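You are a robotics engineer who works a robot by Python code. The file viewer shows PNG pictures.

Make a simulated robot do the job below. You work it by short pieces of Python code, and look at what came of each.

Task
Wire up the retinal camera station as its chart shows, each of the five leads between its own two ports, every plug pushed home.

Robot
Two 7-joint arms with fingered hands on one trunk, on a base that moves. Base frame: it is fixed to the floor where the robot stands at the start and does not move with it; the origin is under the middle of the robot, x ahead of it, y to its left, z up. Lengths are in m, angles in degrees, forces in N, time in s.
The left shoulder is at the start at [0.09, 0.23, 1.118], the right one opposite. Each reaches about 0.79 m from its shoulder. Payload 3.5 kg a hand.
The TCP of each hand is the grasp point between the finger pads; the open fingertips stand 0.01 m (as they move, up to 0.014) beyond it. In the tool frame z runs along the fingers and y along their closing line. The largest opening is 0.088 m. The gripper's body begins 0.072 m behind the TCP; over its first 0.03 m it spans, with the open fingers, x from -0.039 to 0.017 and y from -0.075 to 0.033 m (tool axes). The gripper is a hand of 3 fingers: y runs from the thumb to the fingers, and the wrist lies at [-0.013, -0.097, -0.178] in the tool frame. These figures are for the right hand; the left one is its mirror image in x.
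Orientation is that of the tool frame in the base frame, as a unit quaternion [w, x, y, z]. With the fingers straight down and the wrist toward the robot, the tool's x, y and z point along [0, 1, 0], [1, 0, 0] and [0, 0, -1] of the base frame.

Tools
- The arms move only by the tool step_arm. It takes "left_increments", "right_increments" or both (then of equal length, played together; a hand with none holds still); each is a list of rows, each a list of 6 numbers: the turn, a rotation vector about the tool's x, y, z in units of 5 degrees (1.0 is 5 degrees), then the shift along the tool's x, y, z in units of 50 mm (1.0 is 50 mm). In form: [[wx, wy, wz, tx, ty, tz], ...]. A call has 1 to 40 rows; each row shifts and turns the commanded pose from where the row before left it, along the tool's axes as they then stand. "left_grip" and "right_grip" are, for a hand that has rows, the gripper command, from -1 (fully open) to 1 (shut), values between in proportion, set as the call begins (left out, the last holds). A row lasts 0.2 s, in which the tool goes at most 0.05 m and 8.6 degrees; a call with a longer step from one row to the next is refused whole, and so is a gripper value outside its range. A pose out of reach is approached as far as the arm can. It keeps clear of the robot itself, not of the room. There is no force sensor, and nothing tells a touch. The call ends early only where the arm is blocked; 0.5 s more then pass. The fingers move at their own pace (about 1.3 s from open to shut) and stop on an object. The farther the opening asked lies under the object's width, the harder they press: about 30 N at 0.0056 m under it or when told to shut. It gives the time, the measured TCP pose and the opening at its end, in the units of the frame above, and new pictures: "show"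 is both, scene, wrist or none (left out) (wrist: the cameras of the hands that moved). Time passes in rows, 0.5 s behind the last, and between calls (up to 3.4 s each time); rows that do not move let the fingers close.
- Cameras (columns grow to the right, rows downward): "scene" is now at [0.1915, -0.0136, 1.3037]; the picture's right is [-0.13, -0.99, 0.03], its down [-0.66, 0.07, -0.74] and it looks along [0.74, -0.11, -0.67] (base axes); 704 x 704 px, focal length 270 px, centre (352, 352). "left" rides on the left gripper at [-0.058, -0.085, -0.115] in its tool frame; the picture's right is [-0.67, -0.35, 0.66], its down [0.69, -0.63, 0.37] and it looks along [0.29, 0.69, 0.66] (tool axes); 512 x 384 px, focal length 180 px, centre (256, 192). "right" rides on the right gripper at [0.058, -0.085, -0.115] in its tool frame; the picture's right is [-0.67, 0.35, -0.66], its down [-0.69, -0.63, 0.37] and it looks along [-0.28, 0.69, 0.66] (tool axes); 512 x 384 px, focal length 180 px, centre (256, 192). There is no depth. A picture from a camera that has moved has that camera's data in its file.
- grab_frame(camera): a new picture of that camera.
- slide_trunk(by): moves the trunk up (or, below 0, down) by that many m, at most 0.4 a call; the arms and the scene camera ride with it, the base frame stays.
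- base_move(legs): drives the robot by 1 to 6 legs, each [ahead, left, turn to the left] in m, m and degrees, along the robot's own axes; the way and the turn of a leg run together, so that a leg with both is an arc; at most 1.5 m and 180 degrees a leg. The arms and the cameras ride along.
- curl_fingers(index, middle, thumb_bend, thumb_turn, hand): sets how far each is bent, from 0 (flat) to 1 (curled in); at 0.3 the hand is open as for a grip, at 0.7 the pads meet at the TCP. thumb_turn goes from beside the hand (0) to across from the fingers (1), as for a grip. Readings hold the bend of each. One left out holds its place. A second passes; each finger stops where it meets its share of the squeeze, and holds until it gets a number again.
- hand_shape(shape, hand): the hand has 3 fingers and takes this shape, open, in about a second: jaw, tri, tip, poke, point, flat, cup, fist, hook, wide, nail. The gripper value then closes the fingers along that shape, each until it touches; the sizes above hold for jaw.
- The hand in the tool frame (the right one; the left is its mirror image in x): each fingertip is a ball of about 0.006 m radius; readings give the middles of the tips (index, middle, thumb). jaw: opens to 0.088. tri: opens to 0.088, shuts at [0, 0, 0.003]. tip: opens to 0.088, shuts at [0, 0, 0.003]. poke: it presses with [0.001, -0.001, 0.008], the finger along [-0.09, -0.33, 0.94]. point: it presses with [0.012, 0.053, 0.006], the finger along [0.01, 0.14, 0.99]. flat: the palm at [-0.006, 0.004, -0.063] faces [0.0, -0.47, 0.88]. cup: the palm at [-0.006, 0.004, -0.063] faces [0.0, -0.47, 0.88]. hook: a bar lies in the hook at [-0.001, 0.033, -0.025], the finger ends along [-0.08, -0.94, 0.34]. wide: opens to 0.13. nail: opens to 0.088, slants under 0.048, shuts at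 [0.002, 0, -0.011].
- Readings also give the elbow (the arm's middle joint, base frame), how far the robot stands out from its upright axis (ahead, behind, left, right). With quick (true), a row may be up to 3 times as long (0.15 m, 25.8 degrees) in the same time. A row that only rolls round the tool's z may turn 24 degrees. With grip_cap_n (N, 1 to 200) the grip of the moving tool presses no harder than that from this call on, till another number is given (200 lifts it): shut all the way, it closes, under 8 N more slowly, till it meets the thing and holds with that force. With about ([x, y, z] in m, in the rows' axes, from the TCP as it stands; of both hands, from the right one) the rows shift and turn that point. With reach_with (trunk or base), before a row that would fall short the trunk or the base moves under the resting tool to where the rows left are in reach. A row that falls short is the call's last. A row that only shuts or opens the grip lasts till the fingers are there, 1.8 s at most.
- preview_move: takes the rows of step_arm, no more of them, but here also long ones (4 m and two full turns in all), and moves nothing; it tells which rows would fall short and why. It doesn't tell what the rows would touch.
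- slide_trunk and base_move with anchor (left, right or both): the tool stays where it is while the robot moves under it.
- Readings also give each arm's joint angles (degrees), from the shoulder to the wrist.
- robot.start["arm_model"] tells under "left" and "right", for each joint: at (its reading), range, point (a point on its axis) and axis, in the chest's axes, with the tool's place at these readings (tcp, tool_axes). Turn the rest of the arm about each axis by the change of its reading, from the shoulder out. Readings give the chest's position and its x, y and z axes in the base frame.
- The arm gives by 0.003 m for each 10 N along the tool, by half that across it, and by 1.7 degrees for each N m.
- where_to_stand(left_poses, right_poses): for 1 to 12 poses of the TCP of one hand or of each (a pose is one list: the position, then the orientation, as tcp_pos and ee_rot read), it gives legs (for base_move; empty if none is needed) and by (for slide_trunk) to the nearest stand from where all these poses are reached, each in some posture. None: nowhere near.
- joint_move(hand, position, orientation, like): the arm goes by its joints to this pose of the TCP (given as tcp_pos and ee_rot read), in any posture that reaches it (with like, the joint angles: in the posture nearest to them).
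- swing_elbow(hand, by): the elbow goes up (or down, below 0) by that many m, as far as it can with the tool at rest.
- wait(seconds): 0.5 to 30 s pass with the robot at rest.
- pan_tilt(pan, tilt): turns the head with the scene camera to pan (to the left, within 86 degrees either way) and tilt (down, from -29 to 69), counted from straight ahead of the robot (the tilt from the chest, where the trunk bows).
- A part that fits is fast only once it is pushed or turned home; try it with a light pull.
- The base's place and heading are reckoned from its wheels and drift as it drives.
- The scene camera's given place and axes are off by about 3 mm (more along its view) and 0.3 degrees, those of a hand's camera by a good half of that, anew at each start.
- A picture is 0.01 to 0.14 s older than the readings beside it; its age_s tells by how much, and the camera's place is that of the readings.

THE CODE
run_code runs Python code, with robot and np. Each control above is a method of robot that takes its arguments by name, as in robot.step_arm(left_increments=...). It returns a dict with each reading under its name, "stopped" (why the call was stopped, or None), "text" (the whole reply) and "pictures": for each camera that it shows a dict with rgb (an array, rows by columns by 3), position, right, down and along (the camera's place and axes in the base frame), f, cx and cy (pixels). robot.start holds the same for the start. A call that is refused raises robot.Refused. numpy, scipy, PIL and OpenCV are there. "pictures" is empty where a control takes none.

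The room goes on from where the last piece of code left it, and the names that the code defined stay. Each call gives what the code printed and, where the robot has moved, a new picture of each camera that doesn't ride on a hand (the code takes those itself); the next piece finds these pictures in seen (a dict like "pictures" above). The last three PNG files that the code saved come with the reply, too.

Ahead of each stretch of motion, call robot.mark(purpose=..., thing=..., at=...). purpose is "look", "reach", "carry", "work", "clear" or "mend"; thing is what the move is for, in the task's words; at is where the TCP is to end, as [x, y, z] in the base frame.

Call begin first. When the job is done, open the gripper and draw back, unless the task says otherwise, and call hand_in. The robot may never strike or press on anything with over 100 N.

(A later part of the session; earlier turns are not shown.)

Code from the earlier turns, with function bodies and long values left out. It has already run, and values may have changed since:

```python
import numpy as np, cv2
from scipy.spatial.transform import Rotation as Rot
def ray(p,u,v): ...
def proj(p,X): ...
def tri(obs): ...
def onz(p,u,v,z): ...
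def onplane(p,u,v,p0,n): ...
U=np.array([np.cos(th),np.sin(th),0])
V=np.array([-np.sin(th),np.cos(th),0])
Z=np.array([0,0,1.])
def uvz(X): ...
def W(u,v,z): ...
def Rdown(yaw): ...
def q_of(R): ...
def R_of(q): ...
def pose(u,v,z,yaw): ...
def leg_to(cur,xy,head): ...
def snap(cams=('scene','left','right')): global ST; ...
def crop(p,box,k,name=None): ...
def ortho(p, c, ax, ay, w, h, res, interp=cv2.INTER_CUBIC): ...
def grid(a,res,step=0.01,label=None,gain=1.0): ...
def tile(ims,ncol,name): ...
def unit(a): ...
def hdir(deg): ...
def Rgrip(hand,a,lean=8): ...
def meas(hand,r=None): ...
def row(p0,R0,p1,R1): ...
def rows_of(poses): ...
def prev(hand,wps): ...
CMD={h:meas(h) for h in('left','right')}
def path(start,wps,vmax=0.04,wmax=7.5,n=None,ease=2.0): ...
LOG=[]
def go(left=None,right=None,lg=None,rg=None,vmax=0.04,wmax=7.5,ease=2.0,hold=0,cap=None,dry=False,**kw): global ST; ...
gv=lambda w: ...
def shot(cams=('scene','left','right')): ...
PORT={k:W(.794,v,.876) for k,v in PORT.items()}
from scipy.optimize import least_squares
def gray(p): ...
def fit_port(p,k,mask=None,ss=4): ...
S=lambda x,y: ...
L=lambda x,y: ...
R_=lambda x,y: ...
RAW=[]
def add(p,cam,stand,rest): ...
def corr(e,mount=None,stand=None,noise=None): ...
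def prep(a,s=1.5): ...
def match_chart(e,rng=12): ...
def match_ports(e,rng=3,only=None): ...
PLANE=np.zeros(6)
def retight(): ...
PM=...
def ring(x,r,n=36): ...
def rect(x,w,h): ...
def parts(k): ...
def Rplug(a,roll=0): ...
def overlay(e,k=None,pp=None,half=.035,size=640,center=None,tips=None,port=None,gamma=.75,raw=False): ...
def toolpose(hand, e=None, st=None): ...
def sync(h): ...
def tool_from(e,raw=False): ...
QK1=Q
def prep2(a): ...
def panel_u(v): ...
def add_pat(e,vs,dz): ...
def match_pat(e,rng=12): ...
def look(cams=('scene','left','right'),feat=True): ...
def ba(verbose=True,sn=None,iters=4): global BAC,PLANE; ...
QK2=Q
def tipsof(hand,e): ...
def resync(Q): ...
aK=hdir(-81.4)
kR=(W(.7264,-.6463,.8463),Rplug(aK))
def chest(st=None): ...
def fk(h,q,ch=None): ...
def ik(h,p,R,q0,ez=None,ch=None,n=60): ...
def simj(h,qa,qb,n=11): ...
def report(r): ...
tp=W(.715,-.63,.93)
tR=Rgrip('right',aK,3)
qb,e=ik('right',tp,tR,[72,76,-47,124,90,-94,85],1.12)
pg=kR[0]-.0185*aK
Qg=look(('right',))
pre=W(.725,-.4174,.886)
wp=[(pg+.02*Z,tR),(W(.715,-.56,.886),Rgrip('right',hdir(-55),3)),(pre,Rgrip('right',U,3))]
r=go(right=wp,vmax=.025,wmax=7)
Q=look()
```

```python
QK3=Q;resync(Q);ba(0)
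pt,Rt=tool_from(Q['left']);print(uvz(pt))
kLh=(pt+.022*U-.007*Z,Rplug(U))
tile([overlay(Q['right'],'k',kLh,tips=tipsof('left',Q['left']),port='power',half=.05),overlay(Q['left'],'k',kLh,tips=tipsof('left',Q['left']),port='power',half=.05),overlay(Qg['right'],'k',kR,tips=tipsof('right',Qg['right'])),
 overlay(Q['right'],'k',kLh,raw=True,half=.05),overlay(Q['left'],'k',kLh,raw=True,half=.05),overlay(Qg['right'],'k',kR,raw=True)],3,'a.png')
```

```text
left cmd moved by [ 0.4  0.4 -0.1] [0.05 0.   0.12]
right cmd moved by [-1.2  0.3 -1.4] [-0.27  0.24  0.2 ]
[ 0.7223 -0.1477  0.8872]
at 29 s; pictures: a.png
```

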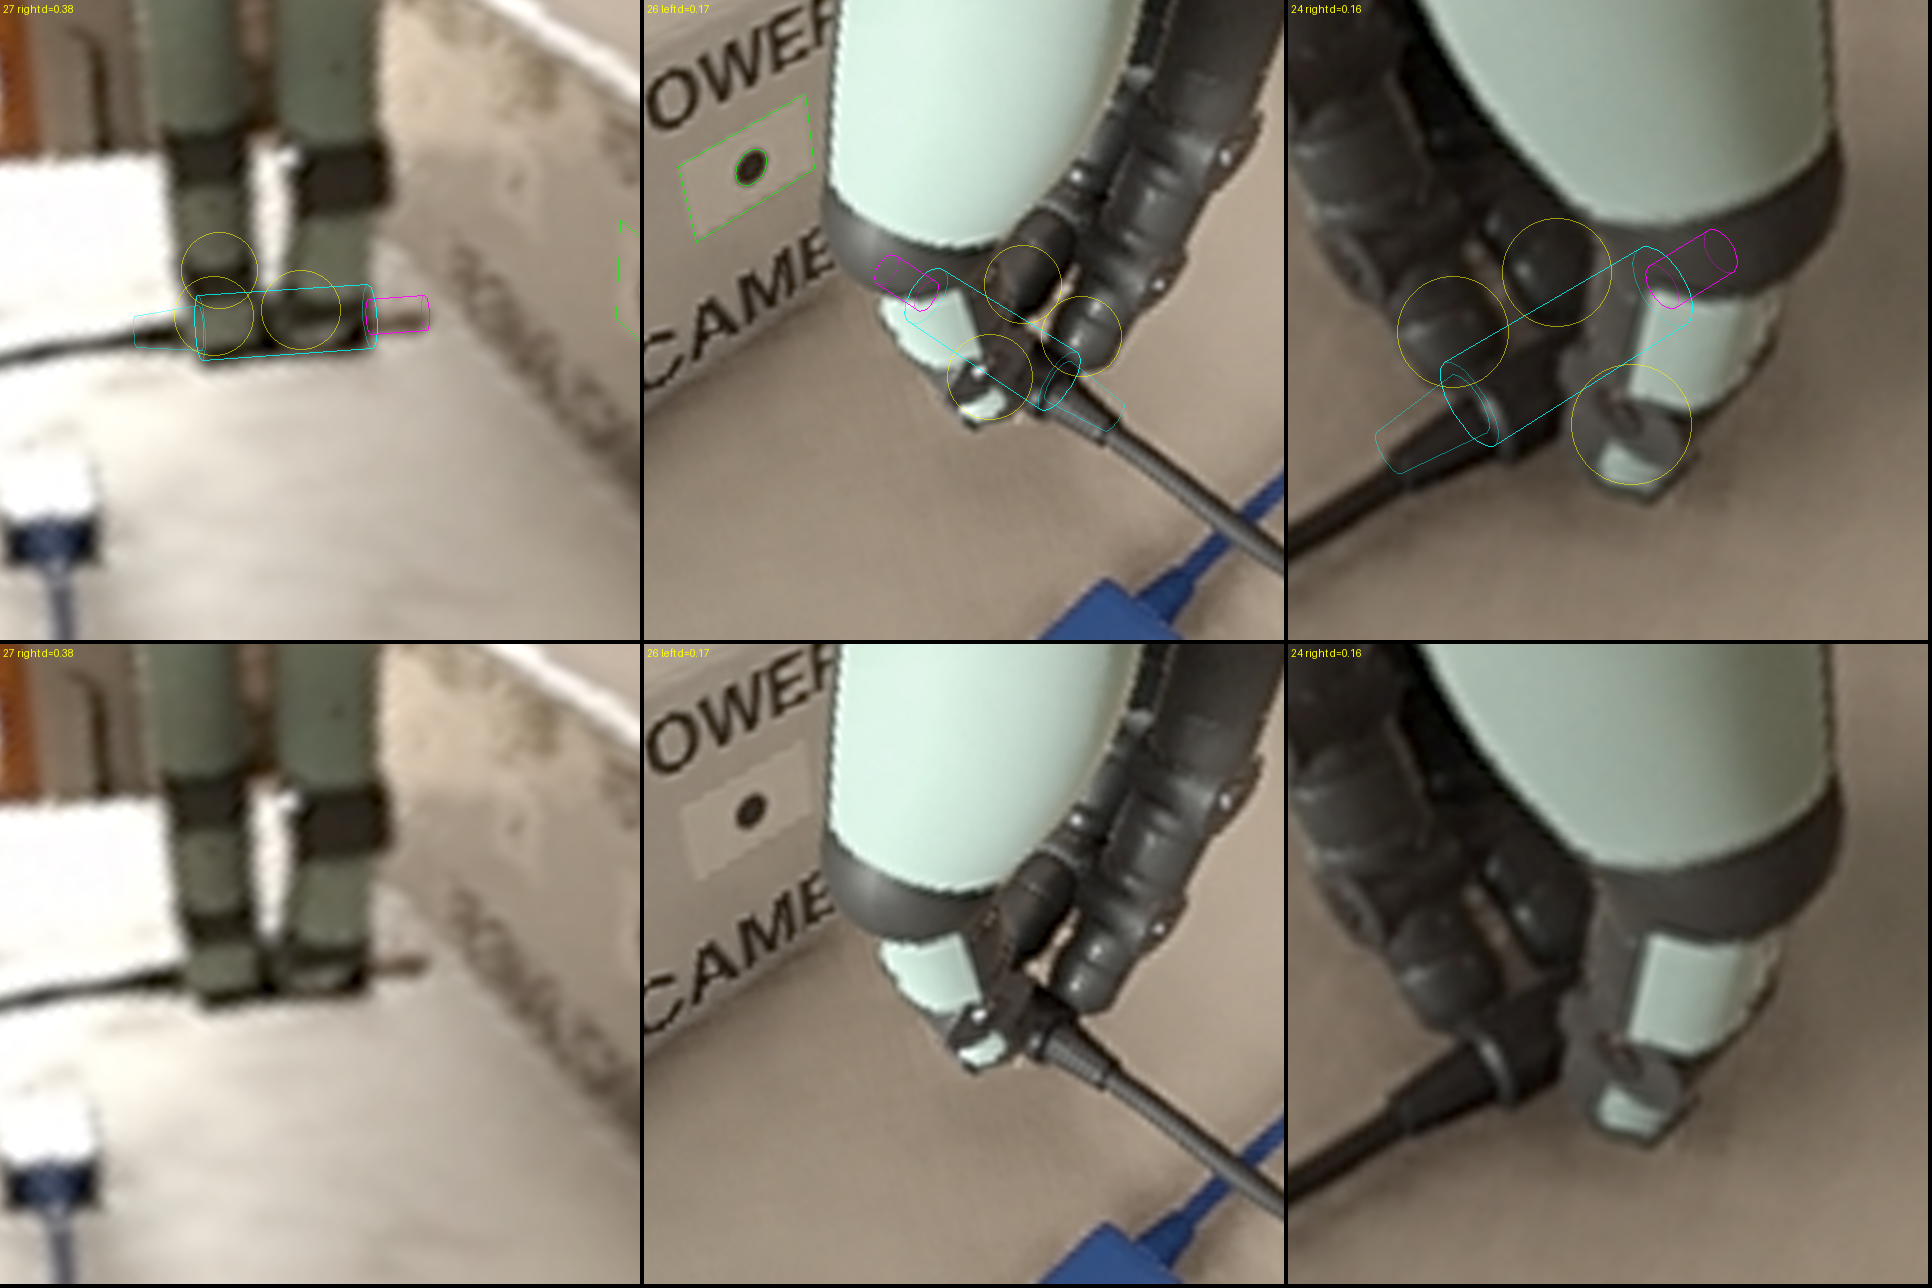

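```python
from scipy.ndimage import map_coordinates, gaussian_filter1d
def section(k,x):
    m=PM[k]
    if x<-m['L']:
        t=(-m['L']-x)/.010;return ring(x,m.get('sr',.0035)*(1-t)+m.get('sr2',.0024)*t if t<=1 else m.get('cr',.0017),72)
    if m['kind']=='cyl':return ring(x,m['r'] if x<=0 else m['pr'],72)
    return rect(x,*((m['w'],m['h']) if x<=0 else (m['pw'],m['ph'])))
def sil(p,k,pp,x,side):
    # silhouette point at station x on 'side' (+1 = upper side in an upright view), and image normal
    c=pp[0]+x*pp[1][:,0];q0=proj(p,c);t=unit(proj(p,c+.001*pp[1][:,0])-q0);n=np.array([-t[1],t[0]])
    w=unit(c-p['position']);m3=np.cross(w,pp[1][:,0]);m3*=np.sign(m3[2]) if abs(m3[2])>.15 else np.sign(m3@V)
    if (proj(p,c+.001*unit(m3))-q0)@n<0:n=-n
    n=n*side;q=proj(p,pp[0]+section(k,x)@pp[1].T);return q0+n*((q-q0)@n).max(),n
def edge(p,k,pp,x0,x1,side,rng=1.3):
    d=np.arange(-3,3.01,.1);prof=0;xs=np.linspace(x0,x1,7)*1e-3
    for x in xs:
        q,n=sil(p,k,pp,x,side);pts=(q+d[:,None]*n-.5).astype(np.float32)
        prof=prof+cv2.remap(p['rgb'].astype(np.float32),pts[:,:1].copy(),pts[:,1:].copy(),cv2.INTER_CUBIC)[:,0]/len(xs)
    g=np.linalg.norm(gaussian_filter1d(prof,2.5,axis=0,order=1),axis=1)*10;gi=np.where(abs(d)<=rng,g,0);i=gi.argmax()
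    if gi[i-1]==0 or gi[i+1]==0 or g[i]<15:return None
    o=d[i]+.1*.5*(g[i-1]-g[i+1])/(g[i-1]-2*g[i]+g[i+1]);q,n=sil(p,k,pp,xs.mean(),side);return q+o*n,g[i],o
def Tmul(T,pp):return (T[0]+T[1]@pp[0],T[1]@pp[1])
def Tinv(T):return (-T[1].T@T[0],T[1].T)
def fitplug(k,ph,views,sd=(.7,3,3,3,6,6),pts=(),iters=3,verbose=True,rng=1.3):
    # ph: plug pose in holder frame; views: (picture, holder pose, segments); pts: (picture, holder pose, model point, pixel, sigma)
    def upd(x):return (ph[0]+ph[1]@x[:3]*1e-3,ph[1]@Rot.from_rotvec(np.radians(x[3:])).as_matrix())
    x=np.zeros(6);cs={e['id']:corr(e) for e in [v[0] for v in views]+[v[0] for v in pts]}
    for it in range(iters):
        ob=[]
        for e,T,segs in views:
            for x0,x1,side in segs:
                o=edge(cs[e['id']],k,Tmul(T,upd(x)),x0,x1,side,rng)
                if o:ob.append((e,T,(x0+x1)/2e3,side,o[0],o[1]))
        def res(x):
            r=[]
            for e,T,xm,side,q,g in ob:
                s_,n=sil(cs[e['id']],k,Tmul(T,upd(x)),xm,side);r.append((q-s_)@n/.2)
            for e,T,X,px,sg in pts:
                pp=Tmul(T,upd(x));r+=list((proj(cs[e['id']],pp[0]+pp[1]@X)-px)/sg)
            return np.r_[r,x/np.array(sd)]
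        sol=least_squares(res,x,loss='soft_l1',f_scale=1.5,diff_step=None,jac=lambda x:np.stack([(res(x+d)-res(x-d))/.02 for d in np.eye(6)*.01],1));x=sol.x
    r=res(x);C=np.linalg.inv(sol.jac.T@sol.jac);pl=PM[k]['pl']*1e3*np.pi/180
    Jt=np.array([[0,1,0,0,0,pl],[0,0,1,0,-pl,0]])
    if verbose:
        print('change',x.round(2),'+-',np.sqrt(np.diag(C)).round(2),'tip sd',np.sqrt(np.diag(Jt@C@Jt.T)).round(2))
        print(' '.join('%d:%.0f%s%.2f'%(e['id'],xm*1e3,'^' if side>0 else 'v',r[i]*.2) for i,(e,T,xm,side,q,g) in enumerate(ob)))
    return upd(x)
def segs(*a):
    out=[]
    for x0,x1,sd in a:
        for s_ in ({'^':[1],'v':[-1],'b':[1,-1]}[sd]):out.append((x0,x1,s_))
    return out
def tell(k,pp,port):
    tip=pp[0]+PM[k]['pl']*pp[1][:,0];a=uvz(pp[1][:,0]);y=pp[1][:,1]
    print('tip-port mm',(uvz(tip-PORT[port])*1e3).round(2),'yaw %.1f pitch %.1f roll %.1f'%(np.degrees(np.arctan2(a[1],a[0])),np.degrees(np.arcsin(a[2])),np.degrees(np.arcsin(y[2]))))
# model dimensions from the plug on the table
I3=(np.zeros(3),np.eye(3))
kRf=fitplug('k',kR,[(RAW[i],I3,segs((-36,-33,'b'),(-32,-29,'b'),(-24,-17,'b'),(-16,-9,'b'),(-8,-2,'b'))) for i in(17,20,15,21)],sd=(.3,2,2,1,1,3));print(uvz(kRf[0]))
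T3=tool_from(Q['left']);T2=tool_from(QK2['left'])
ph=Tmul(Tinv(T3),(kLh[0]+.001*U-.001*Z,kLh[1]))
own=segs((-36,-33,'b'),(-32,-29,'b'),(-42,-38,'b'))
ph=fitplug('k',ph,[(Q['left'],T3,own),(Q['right'],T3,segs((2,7,'b'),(-6,-1,'v'),(-14,-8,'v'),(-36,-32,'b'),(-43,-38,'b'))),(Q['scene'],T3,segs((-36,-31,'b'),(-43,-38,'b'))),(QK2['scene'],T2,segs((-36,-31,'b'),(-43,-38,'b')))])
pp=Tmul(T3,ph);tell('k',pp,'power');print(ph[0])
T1=tool_from(QK1['left'])
tile([overlay(Q[c],'k',pp,half=.035) for c in('right','left','scene')]+[overlay(QK1[c],'k',Tmul(T1,ph),half=.035) for c in('left','scene')]+[overlay(RAW[20],'k',kRf)],3,'a.png')
```

```text
change [-0.02  0.45 -1.3   0.   -0.03  0.  ] +- [0.3  0.35 0.64 1.   0.93 0.56] tip sd [0.4  0.72]
17:-34^0.01 17:-34v0.28 17:-30^-0.05 17:-30v0.17 17:-20^0.05 17:-20v0.13 17:-12^0.03 17:-12v0.14 17:-5^0.04 17:-5v0.16 20:-34^0.25 20:-34v-0.05 20:-30^0.23 20:-30v0.03 20:-20^0.27 20:-20v0.01 20:-12^0.24 20:-12v0.01 20:-5^0.30 20:-5v-0.02 15:-34^-0.15 15:-34v-0.05 15:-30^-0.12 15:-30v-0.21 15:-20^-0.06 15:-20v0.11 15:-12^-0.03 15:-12v0.05 15:-5^-0.12 15:-5v0.10 21:-34^-0.16 21:-34v-0.11 21:-30^-0.11 21:-30v-0.06 21:-20^-0.06 21:-20v0.02 21:-12^-0.03 21:-12v0.08 21:-5^0.07 21:-5v0.07
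[ 0.7268 -0.6462  0.845 ]
change [ 0.05  2.11 -0.94 -0.13  1.79  2.23] +- [0.7  1.08 0.48 3.   0.94 1.8 ] tip sd [1.36 0.62]
26:-34^-0.44 26:-30^0.14 26:-40v-0.47 27:4^-0.64 27:4v-0.45 27:-4v-0.07 27:-11v0.03 27:-34^-0.47 27:-34v-0.08 27:-40^-0.61 25:-34^0.10 25:-34v-0.28 25:-40^0.25 25:-40v-0.21 15:-34^-0.22 15:-34v-0.01 15:-40^-0.06 15:-40v0.03
tip-port mm [-34.99   4.45  -3.44] yaw 2.2 pitch -1.8 roll -0.1
[ 0.0226 -0.0023  0.01  ]
at 29 s; pictures: a.png
```

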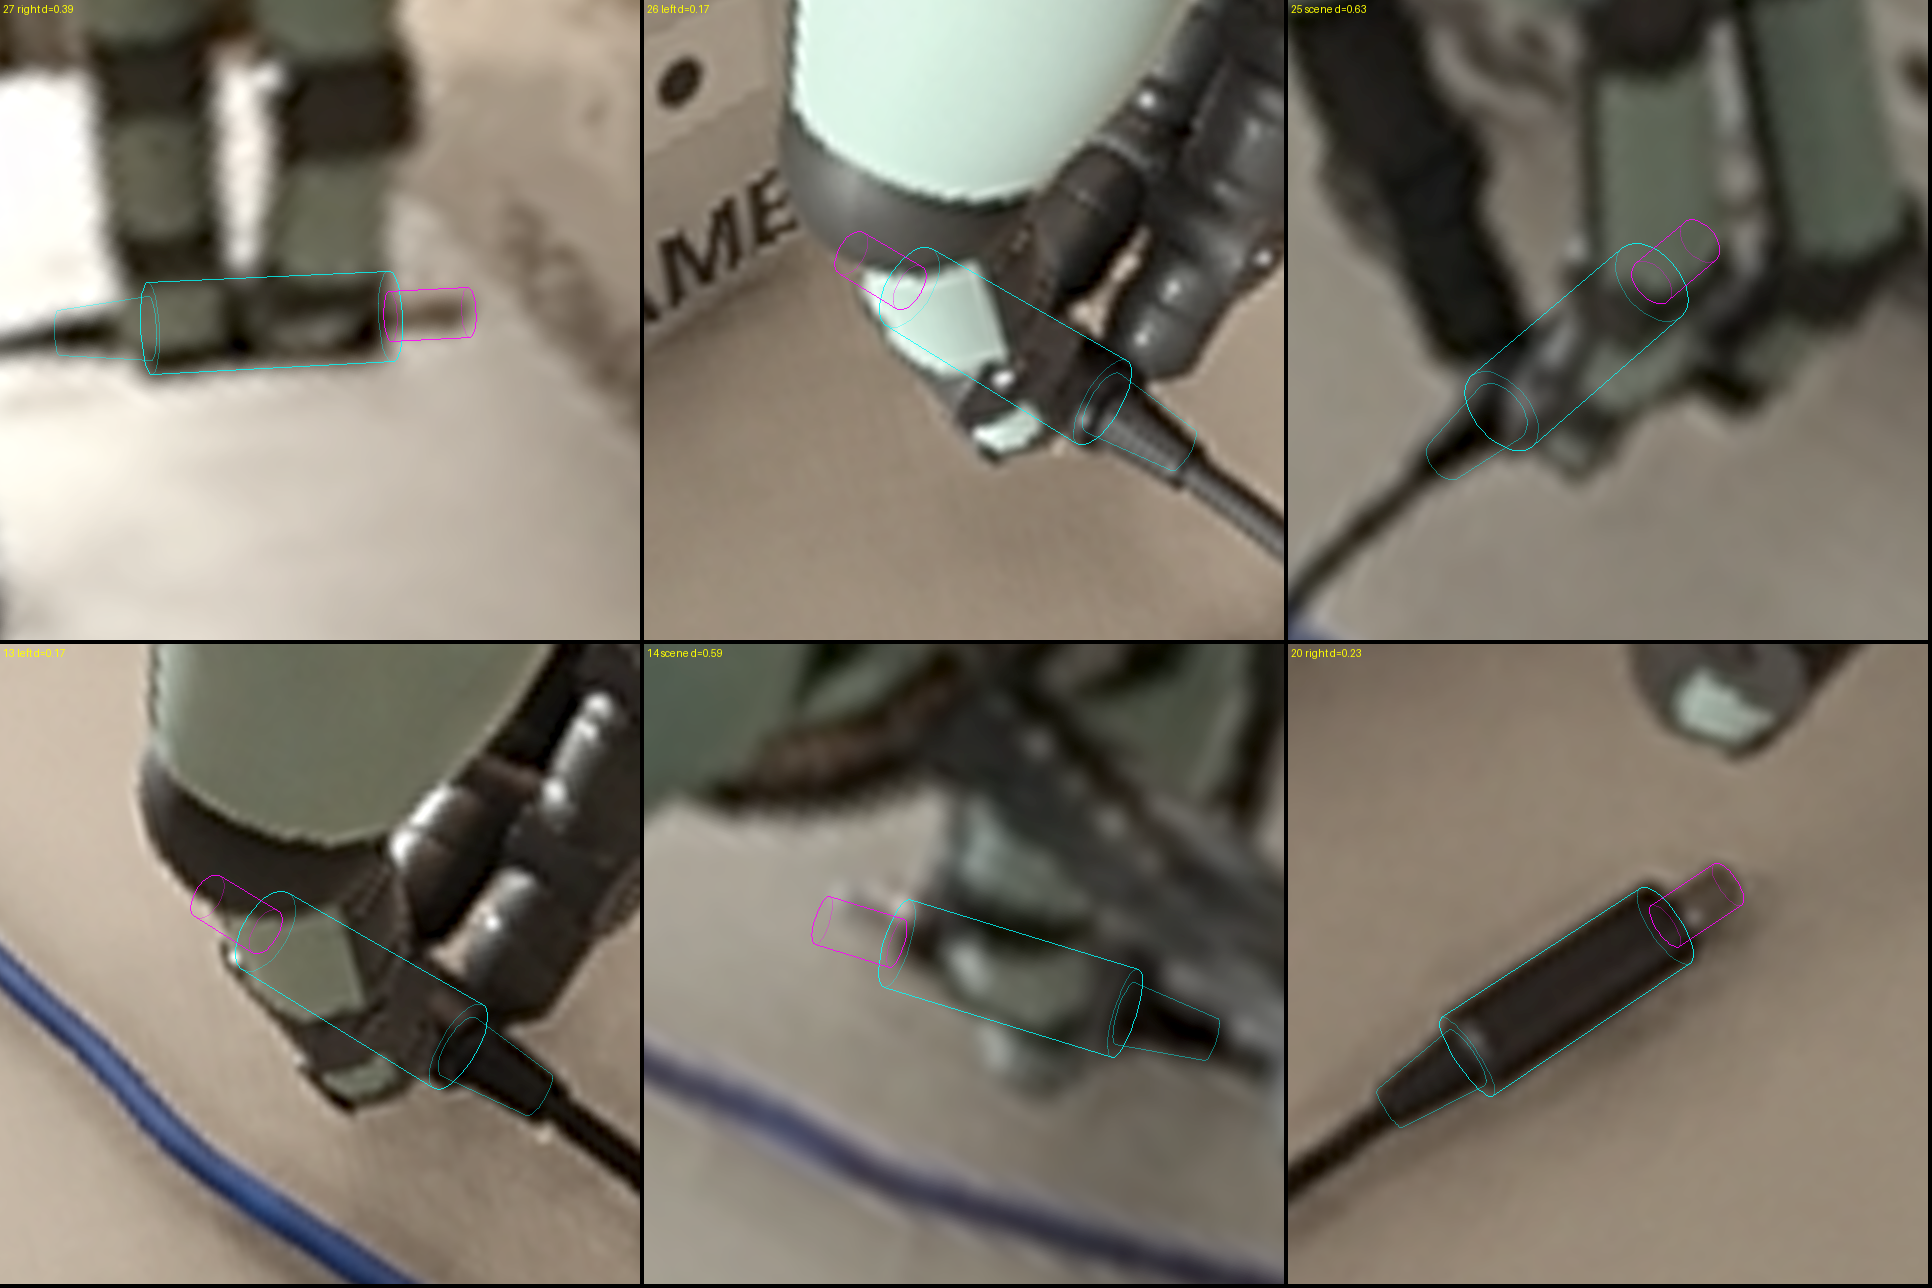

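```python
def edge(p,k,pp,x0,x1,side,rng=1.3):
    d=np.arange(-3.5,3.51,.1);prof=0;xs=np.linspace(x0,x1,7)*1e-3
    for x in xs:
        q,n=sil(p,k,pp,x,side);pts=(q+d[:,None]*n-.5).astype(np.float32)
        prof=prof+cv2.remap(p['rgb'].astype(np.float32),pts[:,:1].copy(),pts[:,1:].copy(),cv2.INTER_CUBIC)[:,0]/len(xs)
    gr=gaussian_filter1d(prof,2.5,axis=0,order=1)*10
    if k=='k' or x0>0: dc=np.ones(3)/np.sqrt(3)
    else: dc=unit(prof[(d>1.2)&(d<2.2)].mean(0)-prof[(d<-.6)&(d>-1.6)].mean(0))
    g=gr@dc;gi=np.where(abs(d)<=rng,g,-1e3);i=gi.argmax()
    if gi[i-1]<-999 or gi[i+1]<-999 or g[i]<15:return None
    o=d[i]+.1*.5*(g[i-1]-g[i+1])/(g[i-1]-2*g[i]+g[i+1]);q,n=sil(p,k,pp,xs.mean(),side);return q+o*n,g[i],o
def click(e,pp,x,y,half=.035,size=640):
    # pixel in the raw picture for a point (x,y) of an overlay tile drawn around pp
    p=corr(e);c=pp[0]-.008*pp[1][:,0];w=unit(c-p['position']);ax=unit(np.cross(w,Z)) if abs(w[2])<.97 else -V;ay=np.cross(w,ax)
    return proj(p,c+((x-size/2)*ax+(y-size/2)*ay)*2*half/size)
PM['k'].update(r=.0051,sr=.0037,sr2=.0025,cr=.0015,pr=.0025)
pts=[(Q['left'],T3,np.array([-.037,0,0]),click(Q['left'],pp,1188-644,463),.3),(Q['right'],T3,np.array([.0085,0,0]),click(Q['right'],pp,468,313),.25)]
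p14=(QK1['scene'],T1,np.array([.007,0,0]),click(QK1['scene'],Tmul(T1,ph),850-644,902-644),.3)
vw=[(Q['left'],T3,segs((-36,-33,'b'),(-32,-29,'b'),(-41,-38,'b'))),(QK2['left'],T2,segs((-36,-33,'b'),(-32,-29,'b'))),(Q['right'],T3,segs((2,7,'b'),(-6,-1,'v'),(-14,-8,'v'),(-36,-32,'b'),(-43,-38,'b'))),(Q['scene'],T3,segs((-36,-31,'b'),(-43,-38,'b'))),(QK2['scene'],T2,segs((-36,-31,'b'),(-43,-38,'b')))]
ph0=Tmul(Tinv(T3),(kLh[0]+.001*U-.001*Z,kLh[1]))
for extra in([],[p14]):
    ph1=fitplug('k',ph0,vw,pts=pts+extra,sd=(2,3,3,3,6,6),rng=1.8);pp1=Tmul(T3,ph1);tell('k',pp1,'power');print(ph1[0])
tile([overlay(Q[c],'k',pp1,half=.035) for c in('right','left','scene')]+[overlay(QK1[c],'k',Tmul(T1,ph1),half=.035) for c in('left','scene')]+[overlay(QK2['left'],'k',Tmul(T2,ph1))],3,'a.png')
```

```text
change [-0.91 -0.64  0.13 -0.02 -1.19 -2.77] +- [0.26 0.71 0.31 3.   0.57 1.17] tip sd [0.89 0.39]
26:-34^-0.12 26:-34v0.52 26:-30^-0.03 26:-30v0.55 26:-40^0.24 26:-40v0.94 16:-34^0.72 16:-34v-0.18 16:-30^0.52 16:-30v-0.08 27:4^-0.67 27:4v-0.19 27:-4v-0.14 27:-11v-0.12 27:-34^-0.30 27:-34v-0.60 27:-40^-0.13 27:-40v0.09 25:-34^0.08 25:-34v-0.58 25:-40^0.09 25:-40v-0.02 15:-34^-0.20 15:-34v-0.37 15:-40^-0.21 15:-40v0.28
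tip-port mm [-35.94   0.92  -1.91] yaw -2.8 pitch 1.2 roll 0.0
[0.0217 0.0005 0.0089]
change [-0.75 -0.17 -0.01 -0.08 -0.9  -1.99] +- [0.26 0.41 0.23 3.   0.42 0.68] tip sd [0.52 0.29]
26:-34^-0.10 26:-34v0.55 26:-30^0.05 26:-30v0.52 26:-40^0.16 26:-40v1.07 16:-34^0.74 16:-34v-0.16 16:-30^0.57 16:-30v-0.11 27:4^-0.67 27:4v-0.18 27:-4v-0.11 27:-11v-0.10 27:-34^-0.30 27:-34v-0.57 27:-40^-0.15 27:-40v0.11 25:-34^0.06 25:-34v-0.57 25:-40^0.13 25:-40v-0.04 15:-34^-0.19 15:-34v-0.33 15:-40^-0.17 15:-40v0.24
tip-port mm [-35.78   1.51  -2.09] yaw -2.0 pitch 0.9 roll -0.1
[0.0219 0.     0.009 ]
at 29 s; pictures: a.png
```

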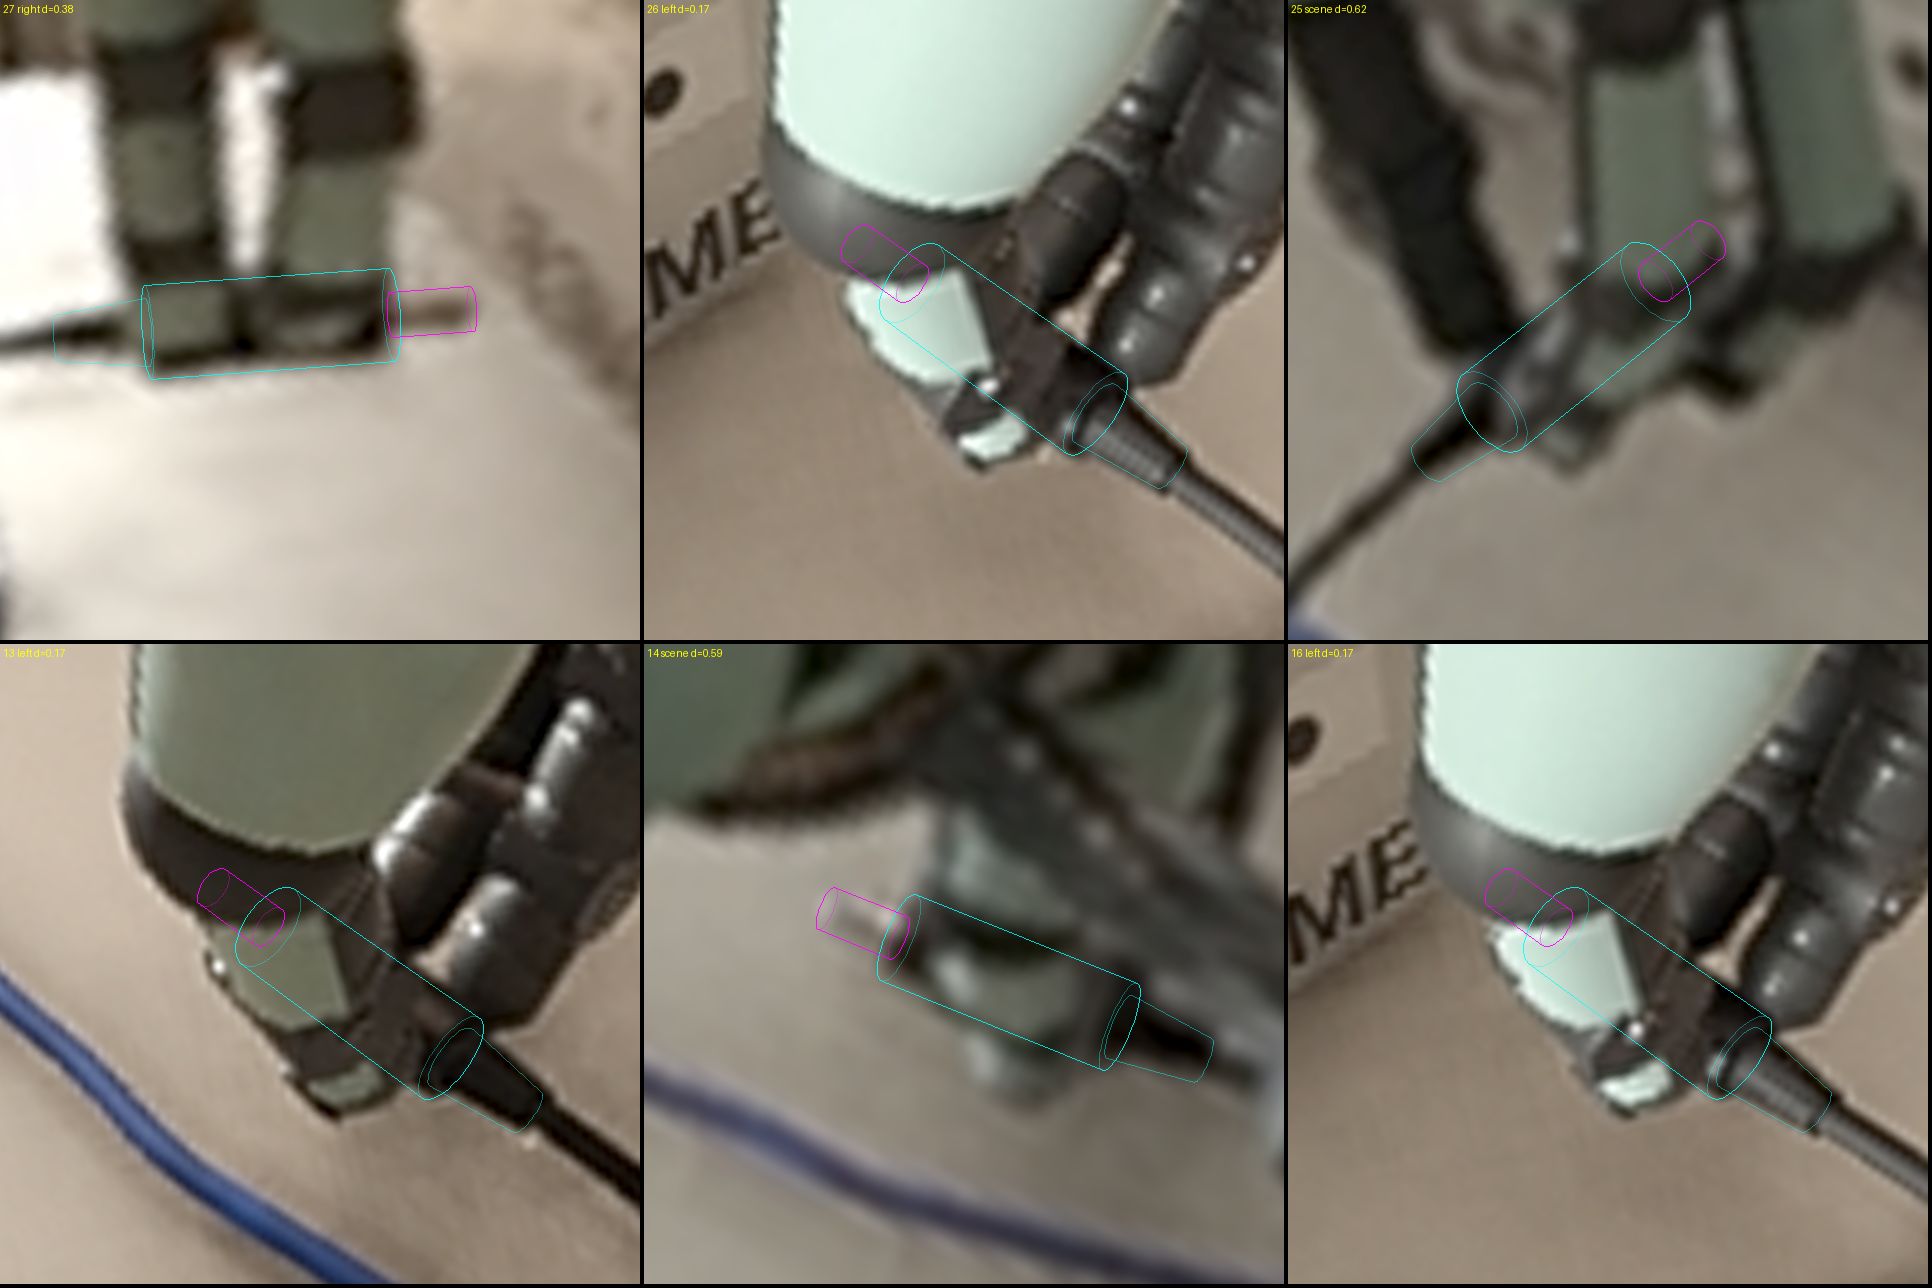

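```python
HELD={'left':('k',ph1)}
def pn(): return unit(U-PLANE[4]*1e-3*V)
def target(hand,port,gap,dv=0,dz=0,ang=1.0):
    # tool pose that puts the plug's front face 'gap' before the port
    k,ph=HELD[hand];Rt=CMD[hand][1];Rp=Rt@ph[1];n=pn()
    if PM[k]['kind']=='cyl':
        a=Rp[:,0];ax=np.cross(a,n);dR=Rot.from_rotvec(ang*unit(ax+1e-12)*np.arctan2(np.linalg.norm(ax),a@n))
    else: dR=Rot.from_rotvec(ang*Rot.from_matrix(Rplug(n)@Rp.T).as_rotvec())
    R=dR.as_matrix()@Rt;pl=PM[k]['pl']
    return PORT[port]+(pl-gap)*n+dv*V+dz*Z-R@(ph[0]+pl*ph[1][:,0]),R
robot.mark(purpose='carry',thing='black lead, left plug to the camera POWER port',at=target('left','power',0)[0].tolist())
r=go(left=[target('left','power',.012,ang=.7)],vmax=.01)
Q=look();ba(3)
T4=tool_from(Q['left']);pp=Tmul(T4,ph1);tell('k',pp,'power')
tile([overlay(Q[c],'k',pp,half=.035,port='power',raw=rw) for rw in(False,True) for c in('right','left','scene')],3,'a.png')
```

```text
left uvz [ 0.7548 -0.1505  0.8894] err [-0.4 -0.6 -0.3] rot [ 0.1 -0.2  0.4] w 0.0059 q [ 81  70 -69  77 150 -81 -51]
right uvz [ 0.724  -0.4174  0.8843] err [ 0.2 -0.3 -0.3] rot [ 0.2 -0.1 -0.1] w 0.0 q [ 83  40 -61  87 115 -72 -12]
t 31.1 stopped None
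28 scene 48 0 ['trig(-0.1,-0.2)', 'data(0.0,-0.1)', 'trigout(0.0,-0.1)', 'cam(0.0,-0.0)', 'video(0.1,-0.1)']
29 left 8 4 ['lamp(0.6,1.0)', 'trigout(1.9,0.9)']
30 right 0 4 ['powout(-0.1,-1.0)']
28 s13 scene 53 rms 0.03 [ 0.  -0.   0.1  0.1  0.   0. ]
29 s13 left 14 rms 0.02 [-0.6 -0.5 -0.2  0.1 -0.9  0.5]
30 s13 right 5 rms 0.03 [ 0.5  0.4  0.1  0.5 -0.2 -0. ]
tip-port mm [-3.88 -0.13  0.4 ] yaw -0.5 pitch 0.4 roll 0.2
at 31 s; pictures: scene, a.png
```

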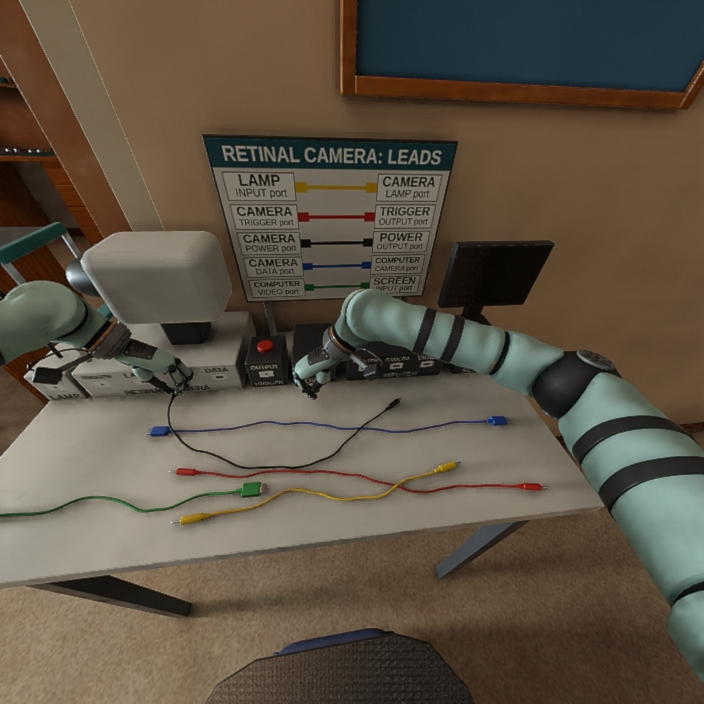

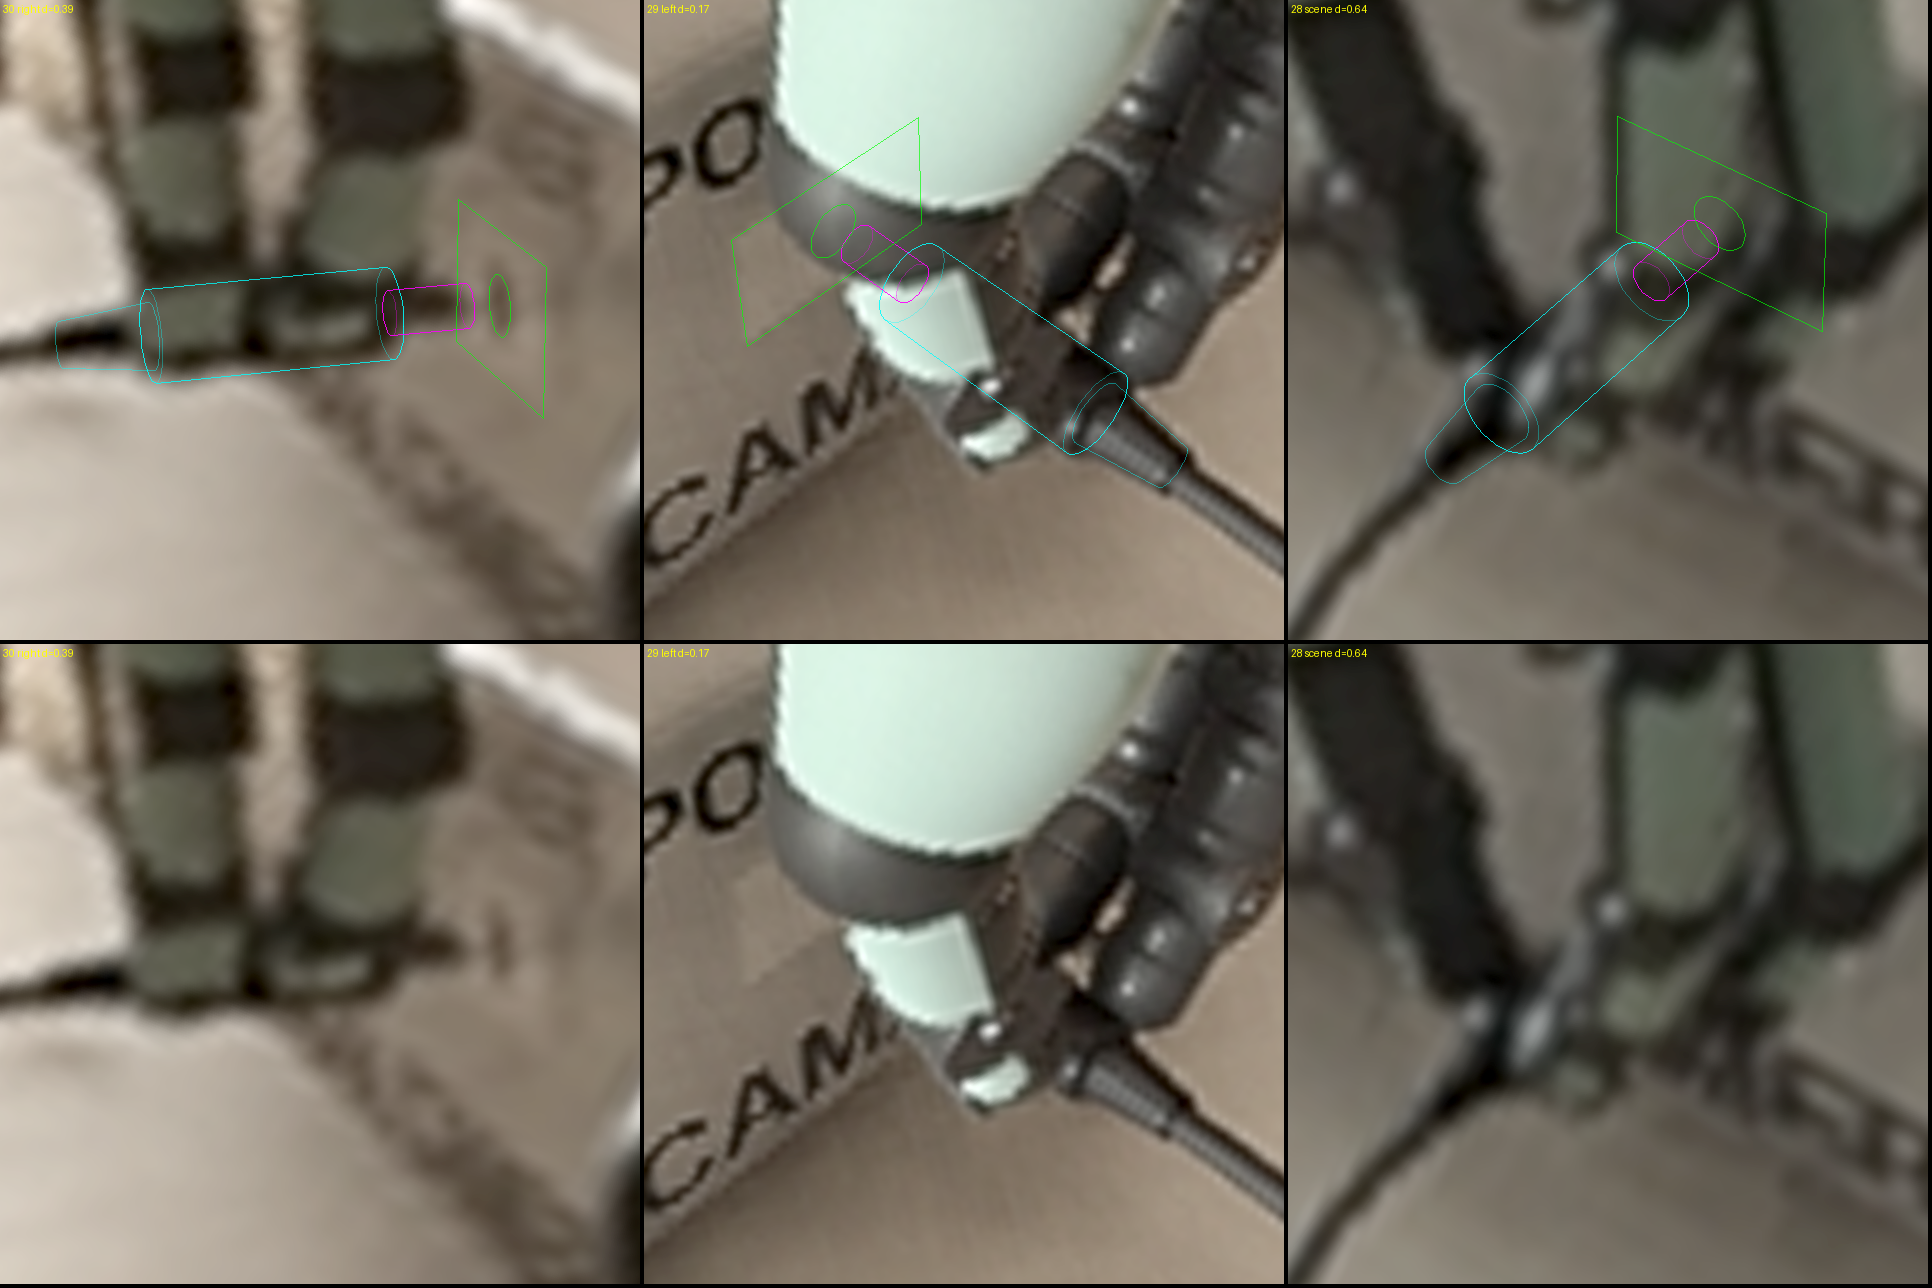

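```python
resync(Q)
def inspect_(hand,port,Q,name='a.png',cams=None,half=.035):
    k,ph=HELD[hand];T=tool_from(Q[hand]);pp=Tmul(T,ph);tell(k,pp,port)
    print('gap %.2f'%(((PORT[port]-pp[0])@pn())*1e3),'tool - cmd',(uvz(T[0]-CMD[hand][0])*1e3).round(2),np.degrees(uvz(Rot.from_matrix(T[1]@CMD[hand][1].T).as_rotvec())).round(2),Q[hand]['st'][hand+'_fingertips'])
    cams=cams or [c for c in('right','left','scene') if c in Q]
    tile([overlay(Q[c],k,pp,half=half,port=port,raw=rw,size=560) for rw in(False,True) for c in cams],len(cams),name);return pp
robot.mark(purpose='work',thing='black lead, left plug into the camera POWER port',at=target('left','power',0)[0].tolist())
r=go(left=[target('left','power',.0105,dz=-.0003,ang=0),target('left','power',.005,dz=-.0003,ang=0)],vmax=.002,ease=0)
Q=look();ba(3);inspect_('left','power',Q)
```

```text
left cmd moved by [-0.7 -0.4  0.2] [ 0.23 -0.17  0.2 ]
right cmd moved by [-0.3 -0.5  0.1] [ 0.05  0.01 -0.02]
left uvz [ 0.7633 -0.1512  0.8892] err [ 1.  -1.1  0. ] rot [-0.1 -0.1  0.2] w 0.0 q [ 81  68 -69  74 151 -82 -52]
right uvz [ 0.7241 -0.4174  0.8843] err [ 0.6  0.2 -0.4] rot [ 0.1 -0.1 -0.1] w 0.0 q [ 83  40 -61  87 115 -72 -12]
t 32.4 stopped None
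31 scene 48 0 ['lampin(0.0,-0.0)', 'trig(-0.1,-0.1)', 'data(0.0,-0.0)', 'trigout(-0.0,-0.0)', 'cam(0.0,0.1)', 'video(0.1,-0.0)']
32 left 8 4 ['lamp(-0.8,-1.4)', 'trigout(-2.6,-1.2)']
33 right 0 4 ['powout(0.0,-0.6)']
31 s14 scene 54 rms 0.03 [-0. -0.  0.  0. -0.  0.]
32 s14 left 14 rms 0.21 [ 0.4  0.5  0.4  0.8 -0.4  0.1]
33 s14 right 5 rms 0.03 [ 0.3  0.3  0.1  0.4 -0.1 -0. ]
tip-port mm [ 4.81 -1.05 -0.45] yaw -0.5 pitch 0.4 roll 0.1
gap 4.19 tool - cmd [ 0.65 -1.08 -0.15] [-0.03  0.01  0.02] [[-0.0046, 0.0029, 0.0033], [0.0085, 0.0052, 0.0034], [-0.0003, -0.0062, 0.0026]]
at 32 s; pictures: scene, a.png
```

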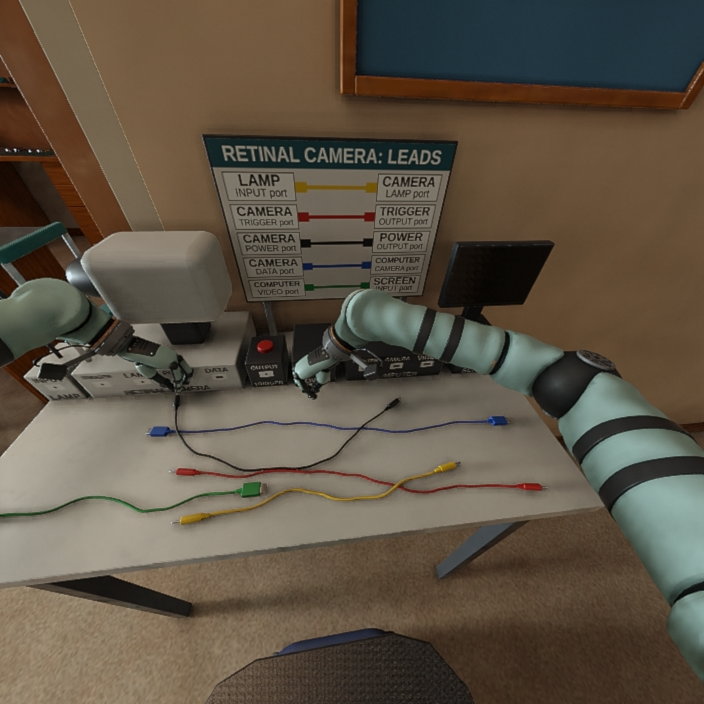

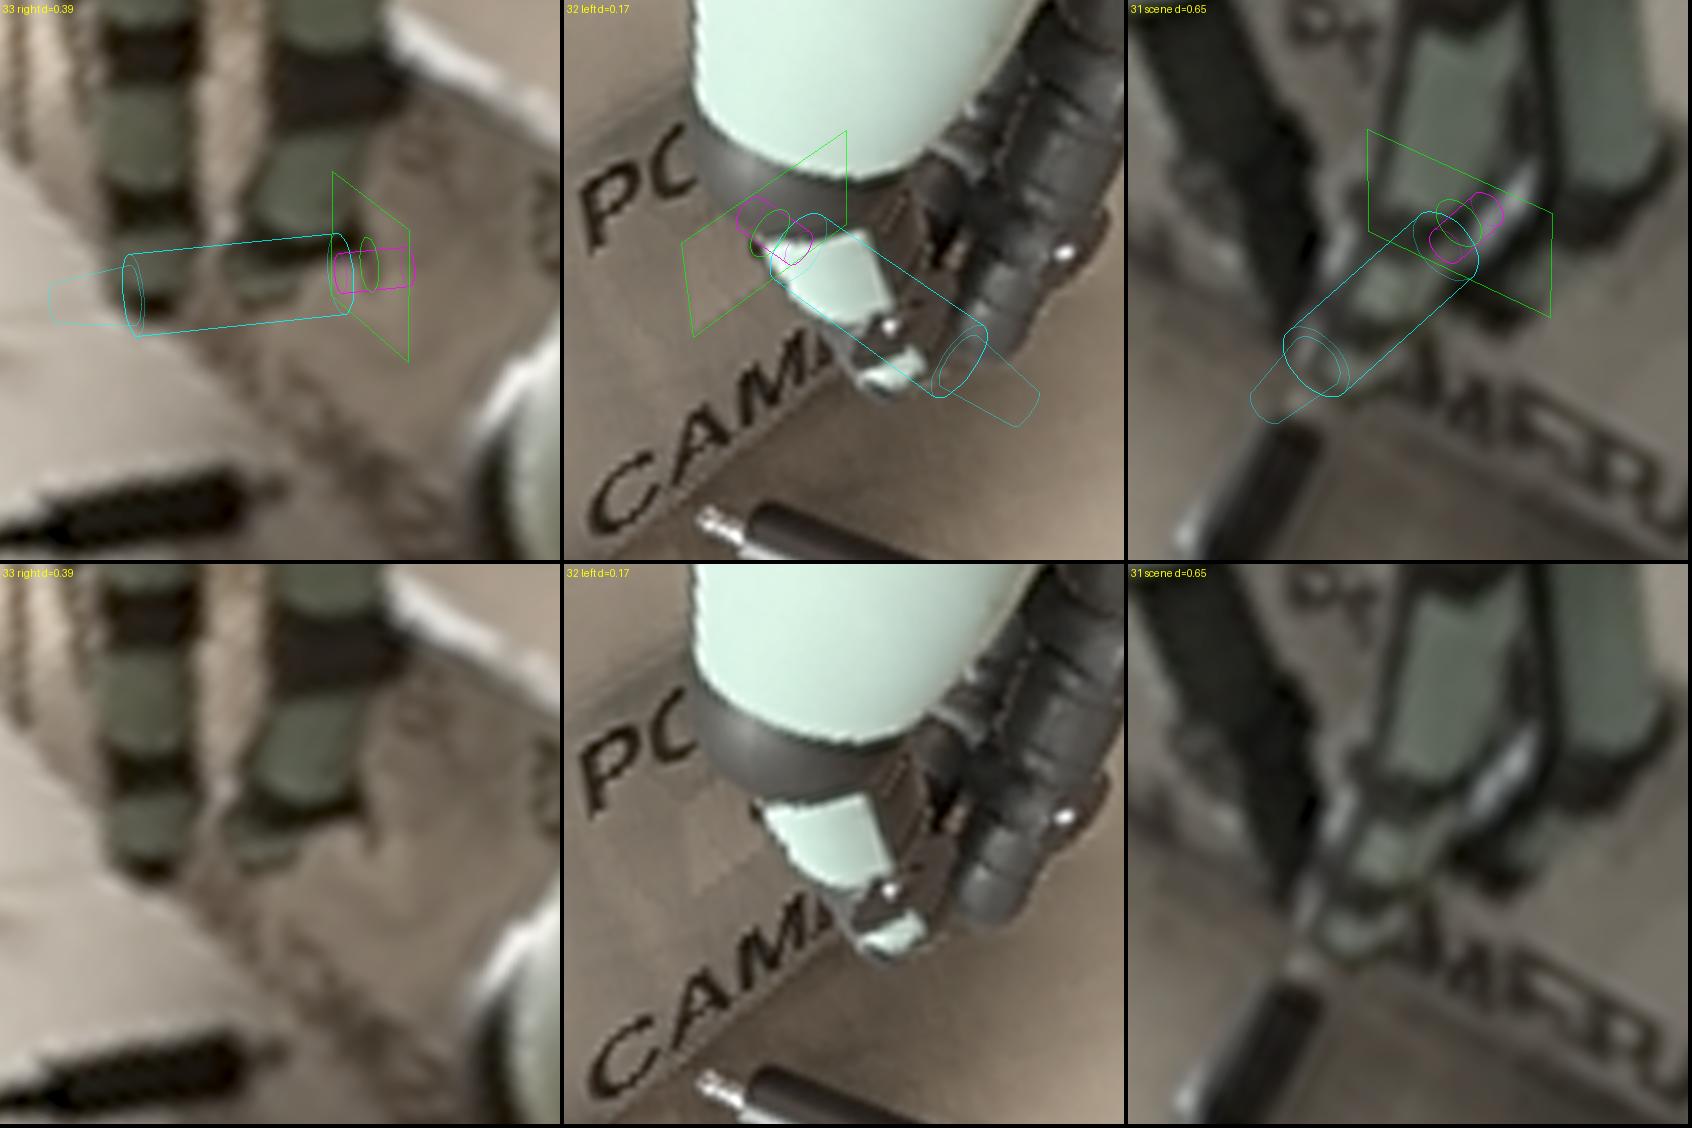

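```python
del HELD['left']
RAW[32]['obs']={k:v for k,v in RAW[32]['obs'].items() if np.linalg.norm(RAW[32]['res'][k])<.3}
robot.mark(purpose='mend',thing='black lead, right plug',at=W(.72,-.56,.85).tolist())
r=robot.hand_shape(shape='nail',hand='right');ST=r;LOG.append(r);report(r);print(r['right_fingertips'],r['right_bend'],r['right_shape'])
Q=look();ba(3);resync(Q)
pt,Rt=tool_from(Q['right'])
tile([overlay(Q[c],center=pt+.03*Z,tips=tipsof('right',Q['right']),half=.08) for c in('scene','left','right')],3,'a.png')
crop(Q['scene']['raw'],(0,250,704,560),2.8,'b.png')
```

```text
left uvz [ 0.7632 -0.1512  0.8891] err [ 0.9 -1.1 -0.1] rot [-0.1 -0.1  0.2] w 0.0 q [ 81  68 -69  74 151 -82 -52]
right uvz [ 0.724  -0.4174  0.8843] err [ 0.5  0.2 -0.4] rot [ 0.1 -0.1 -0.1] w 0.0776 q [ 83  40 -61  87 115 -72 -12]
t 33.3 stopped None
[[0.0027, 0.0453, 0.0029], [-0.0074, -0.0024, -0.0396], [0.0003, -0.0422, 0.0032]] [0.34, 0.93, 0.34, 0.99] nail
34 scene 48 0 ['lampin(0.1,-0.1)', 'trig(-0.0,-0.2)', 'lamp(-0.2,-0.0)', 'data(-0.1,-0.0)', 'trigout(0.0,-0.1)', 'cam(0.0,0.0)', 'video(0.1,-0.1)']
35 left 8 4 ['lamp(-0.6,-1.1)', 'trigout(-1.8,-0.9)']
36 right 0 2 []
34 s15 scene 55 rms 0.03 [-0.  -0.   0.1  0.  -0.  -0. ]
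35 s15 left 14 rms 0.19 [ 0.3  0.4  0.4  0.6 -0.4 -0. ]
36 s15 right 2 rms 0.03 [ 0.2  0.3  0.1  0.5 -0.1  0. ]
left cmd moved by [ 0.4 -1.1 -0.3] [-0.03  0.01  0.01]
right cmd moved by [-0.3 -0.1  0. ] [-0.    0.01  0.01]
at 34 s; pictures: scene, a.png, b.png
```

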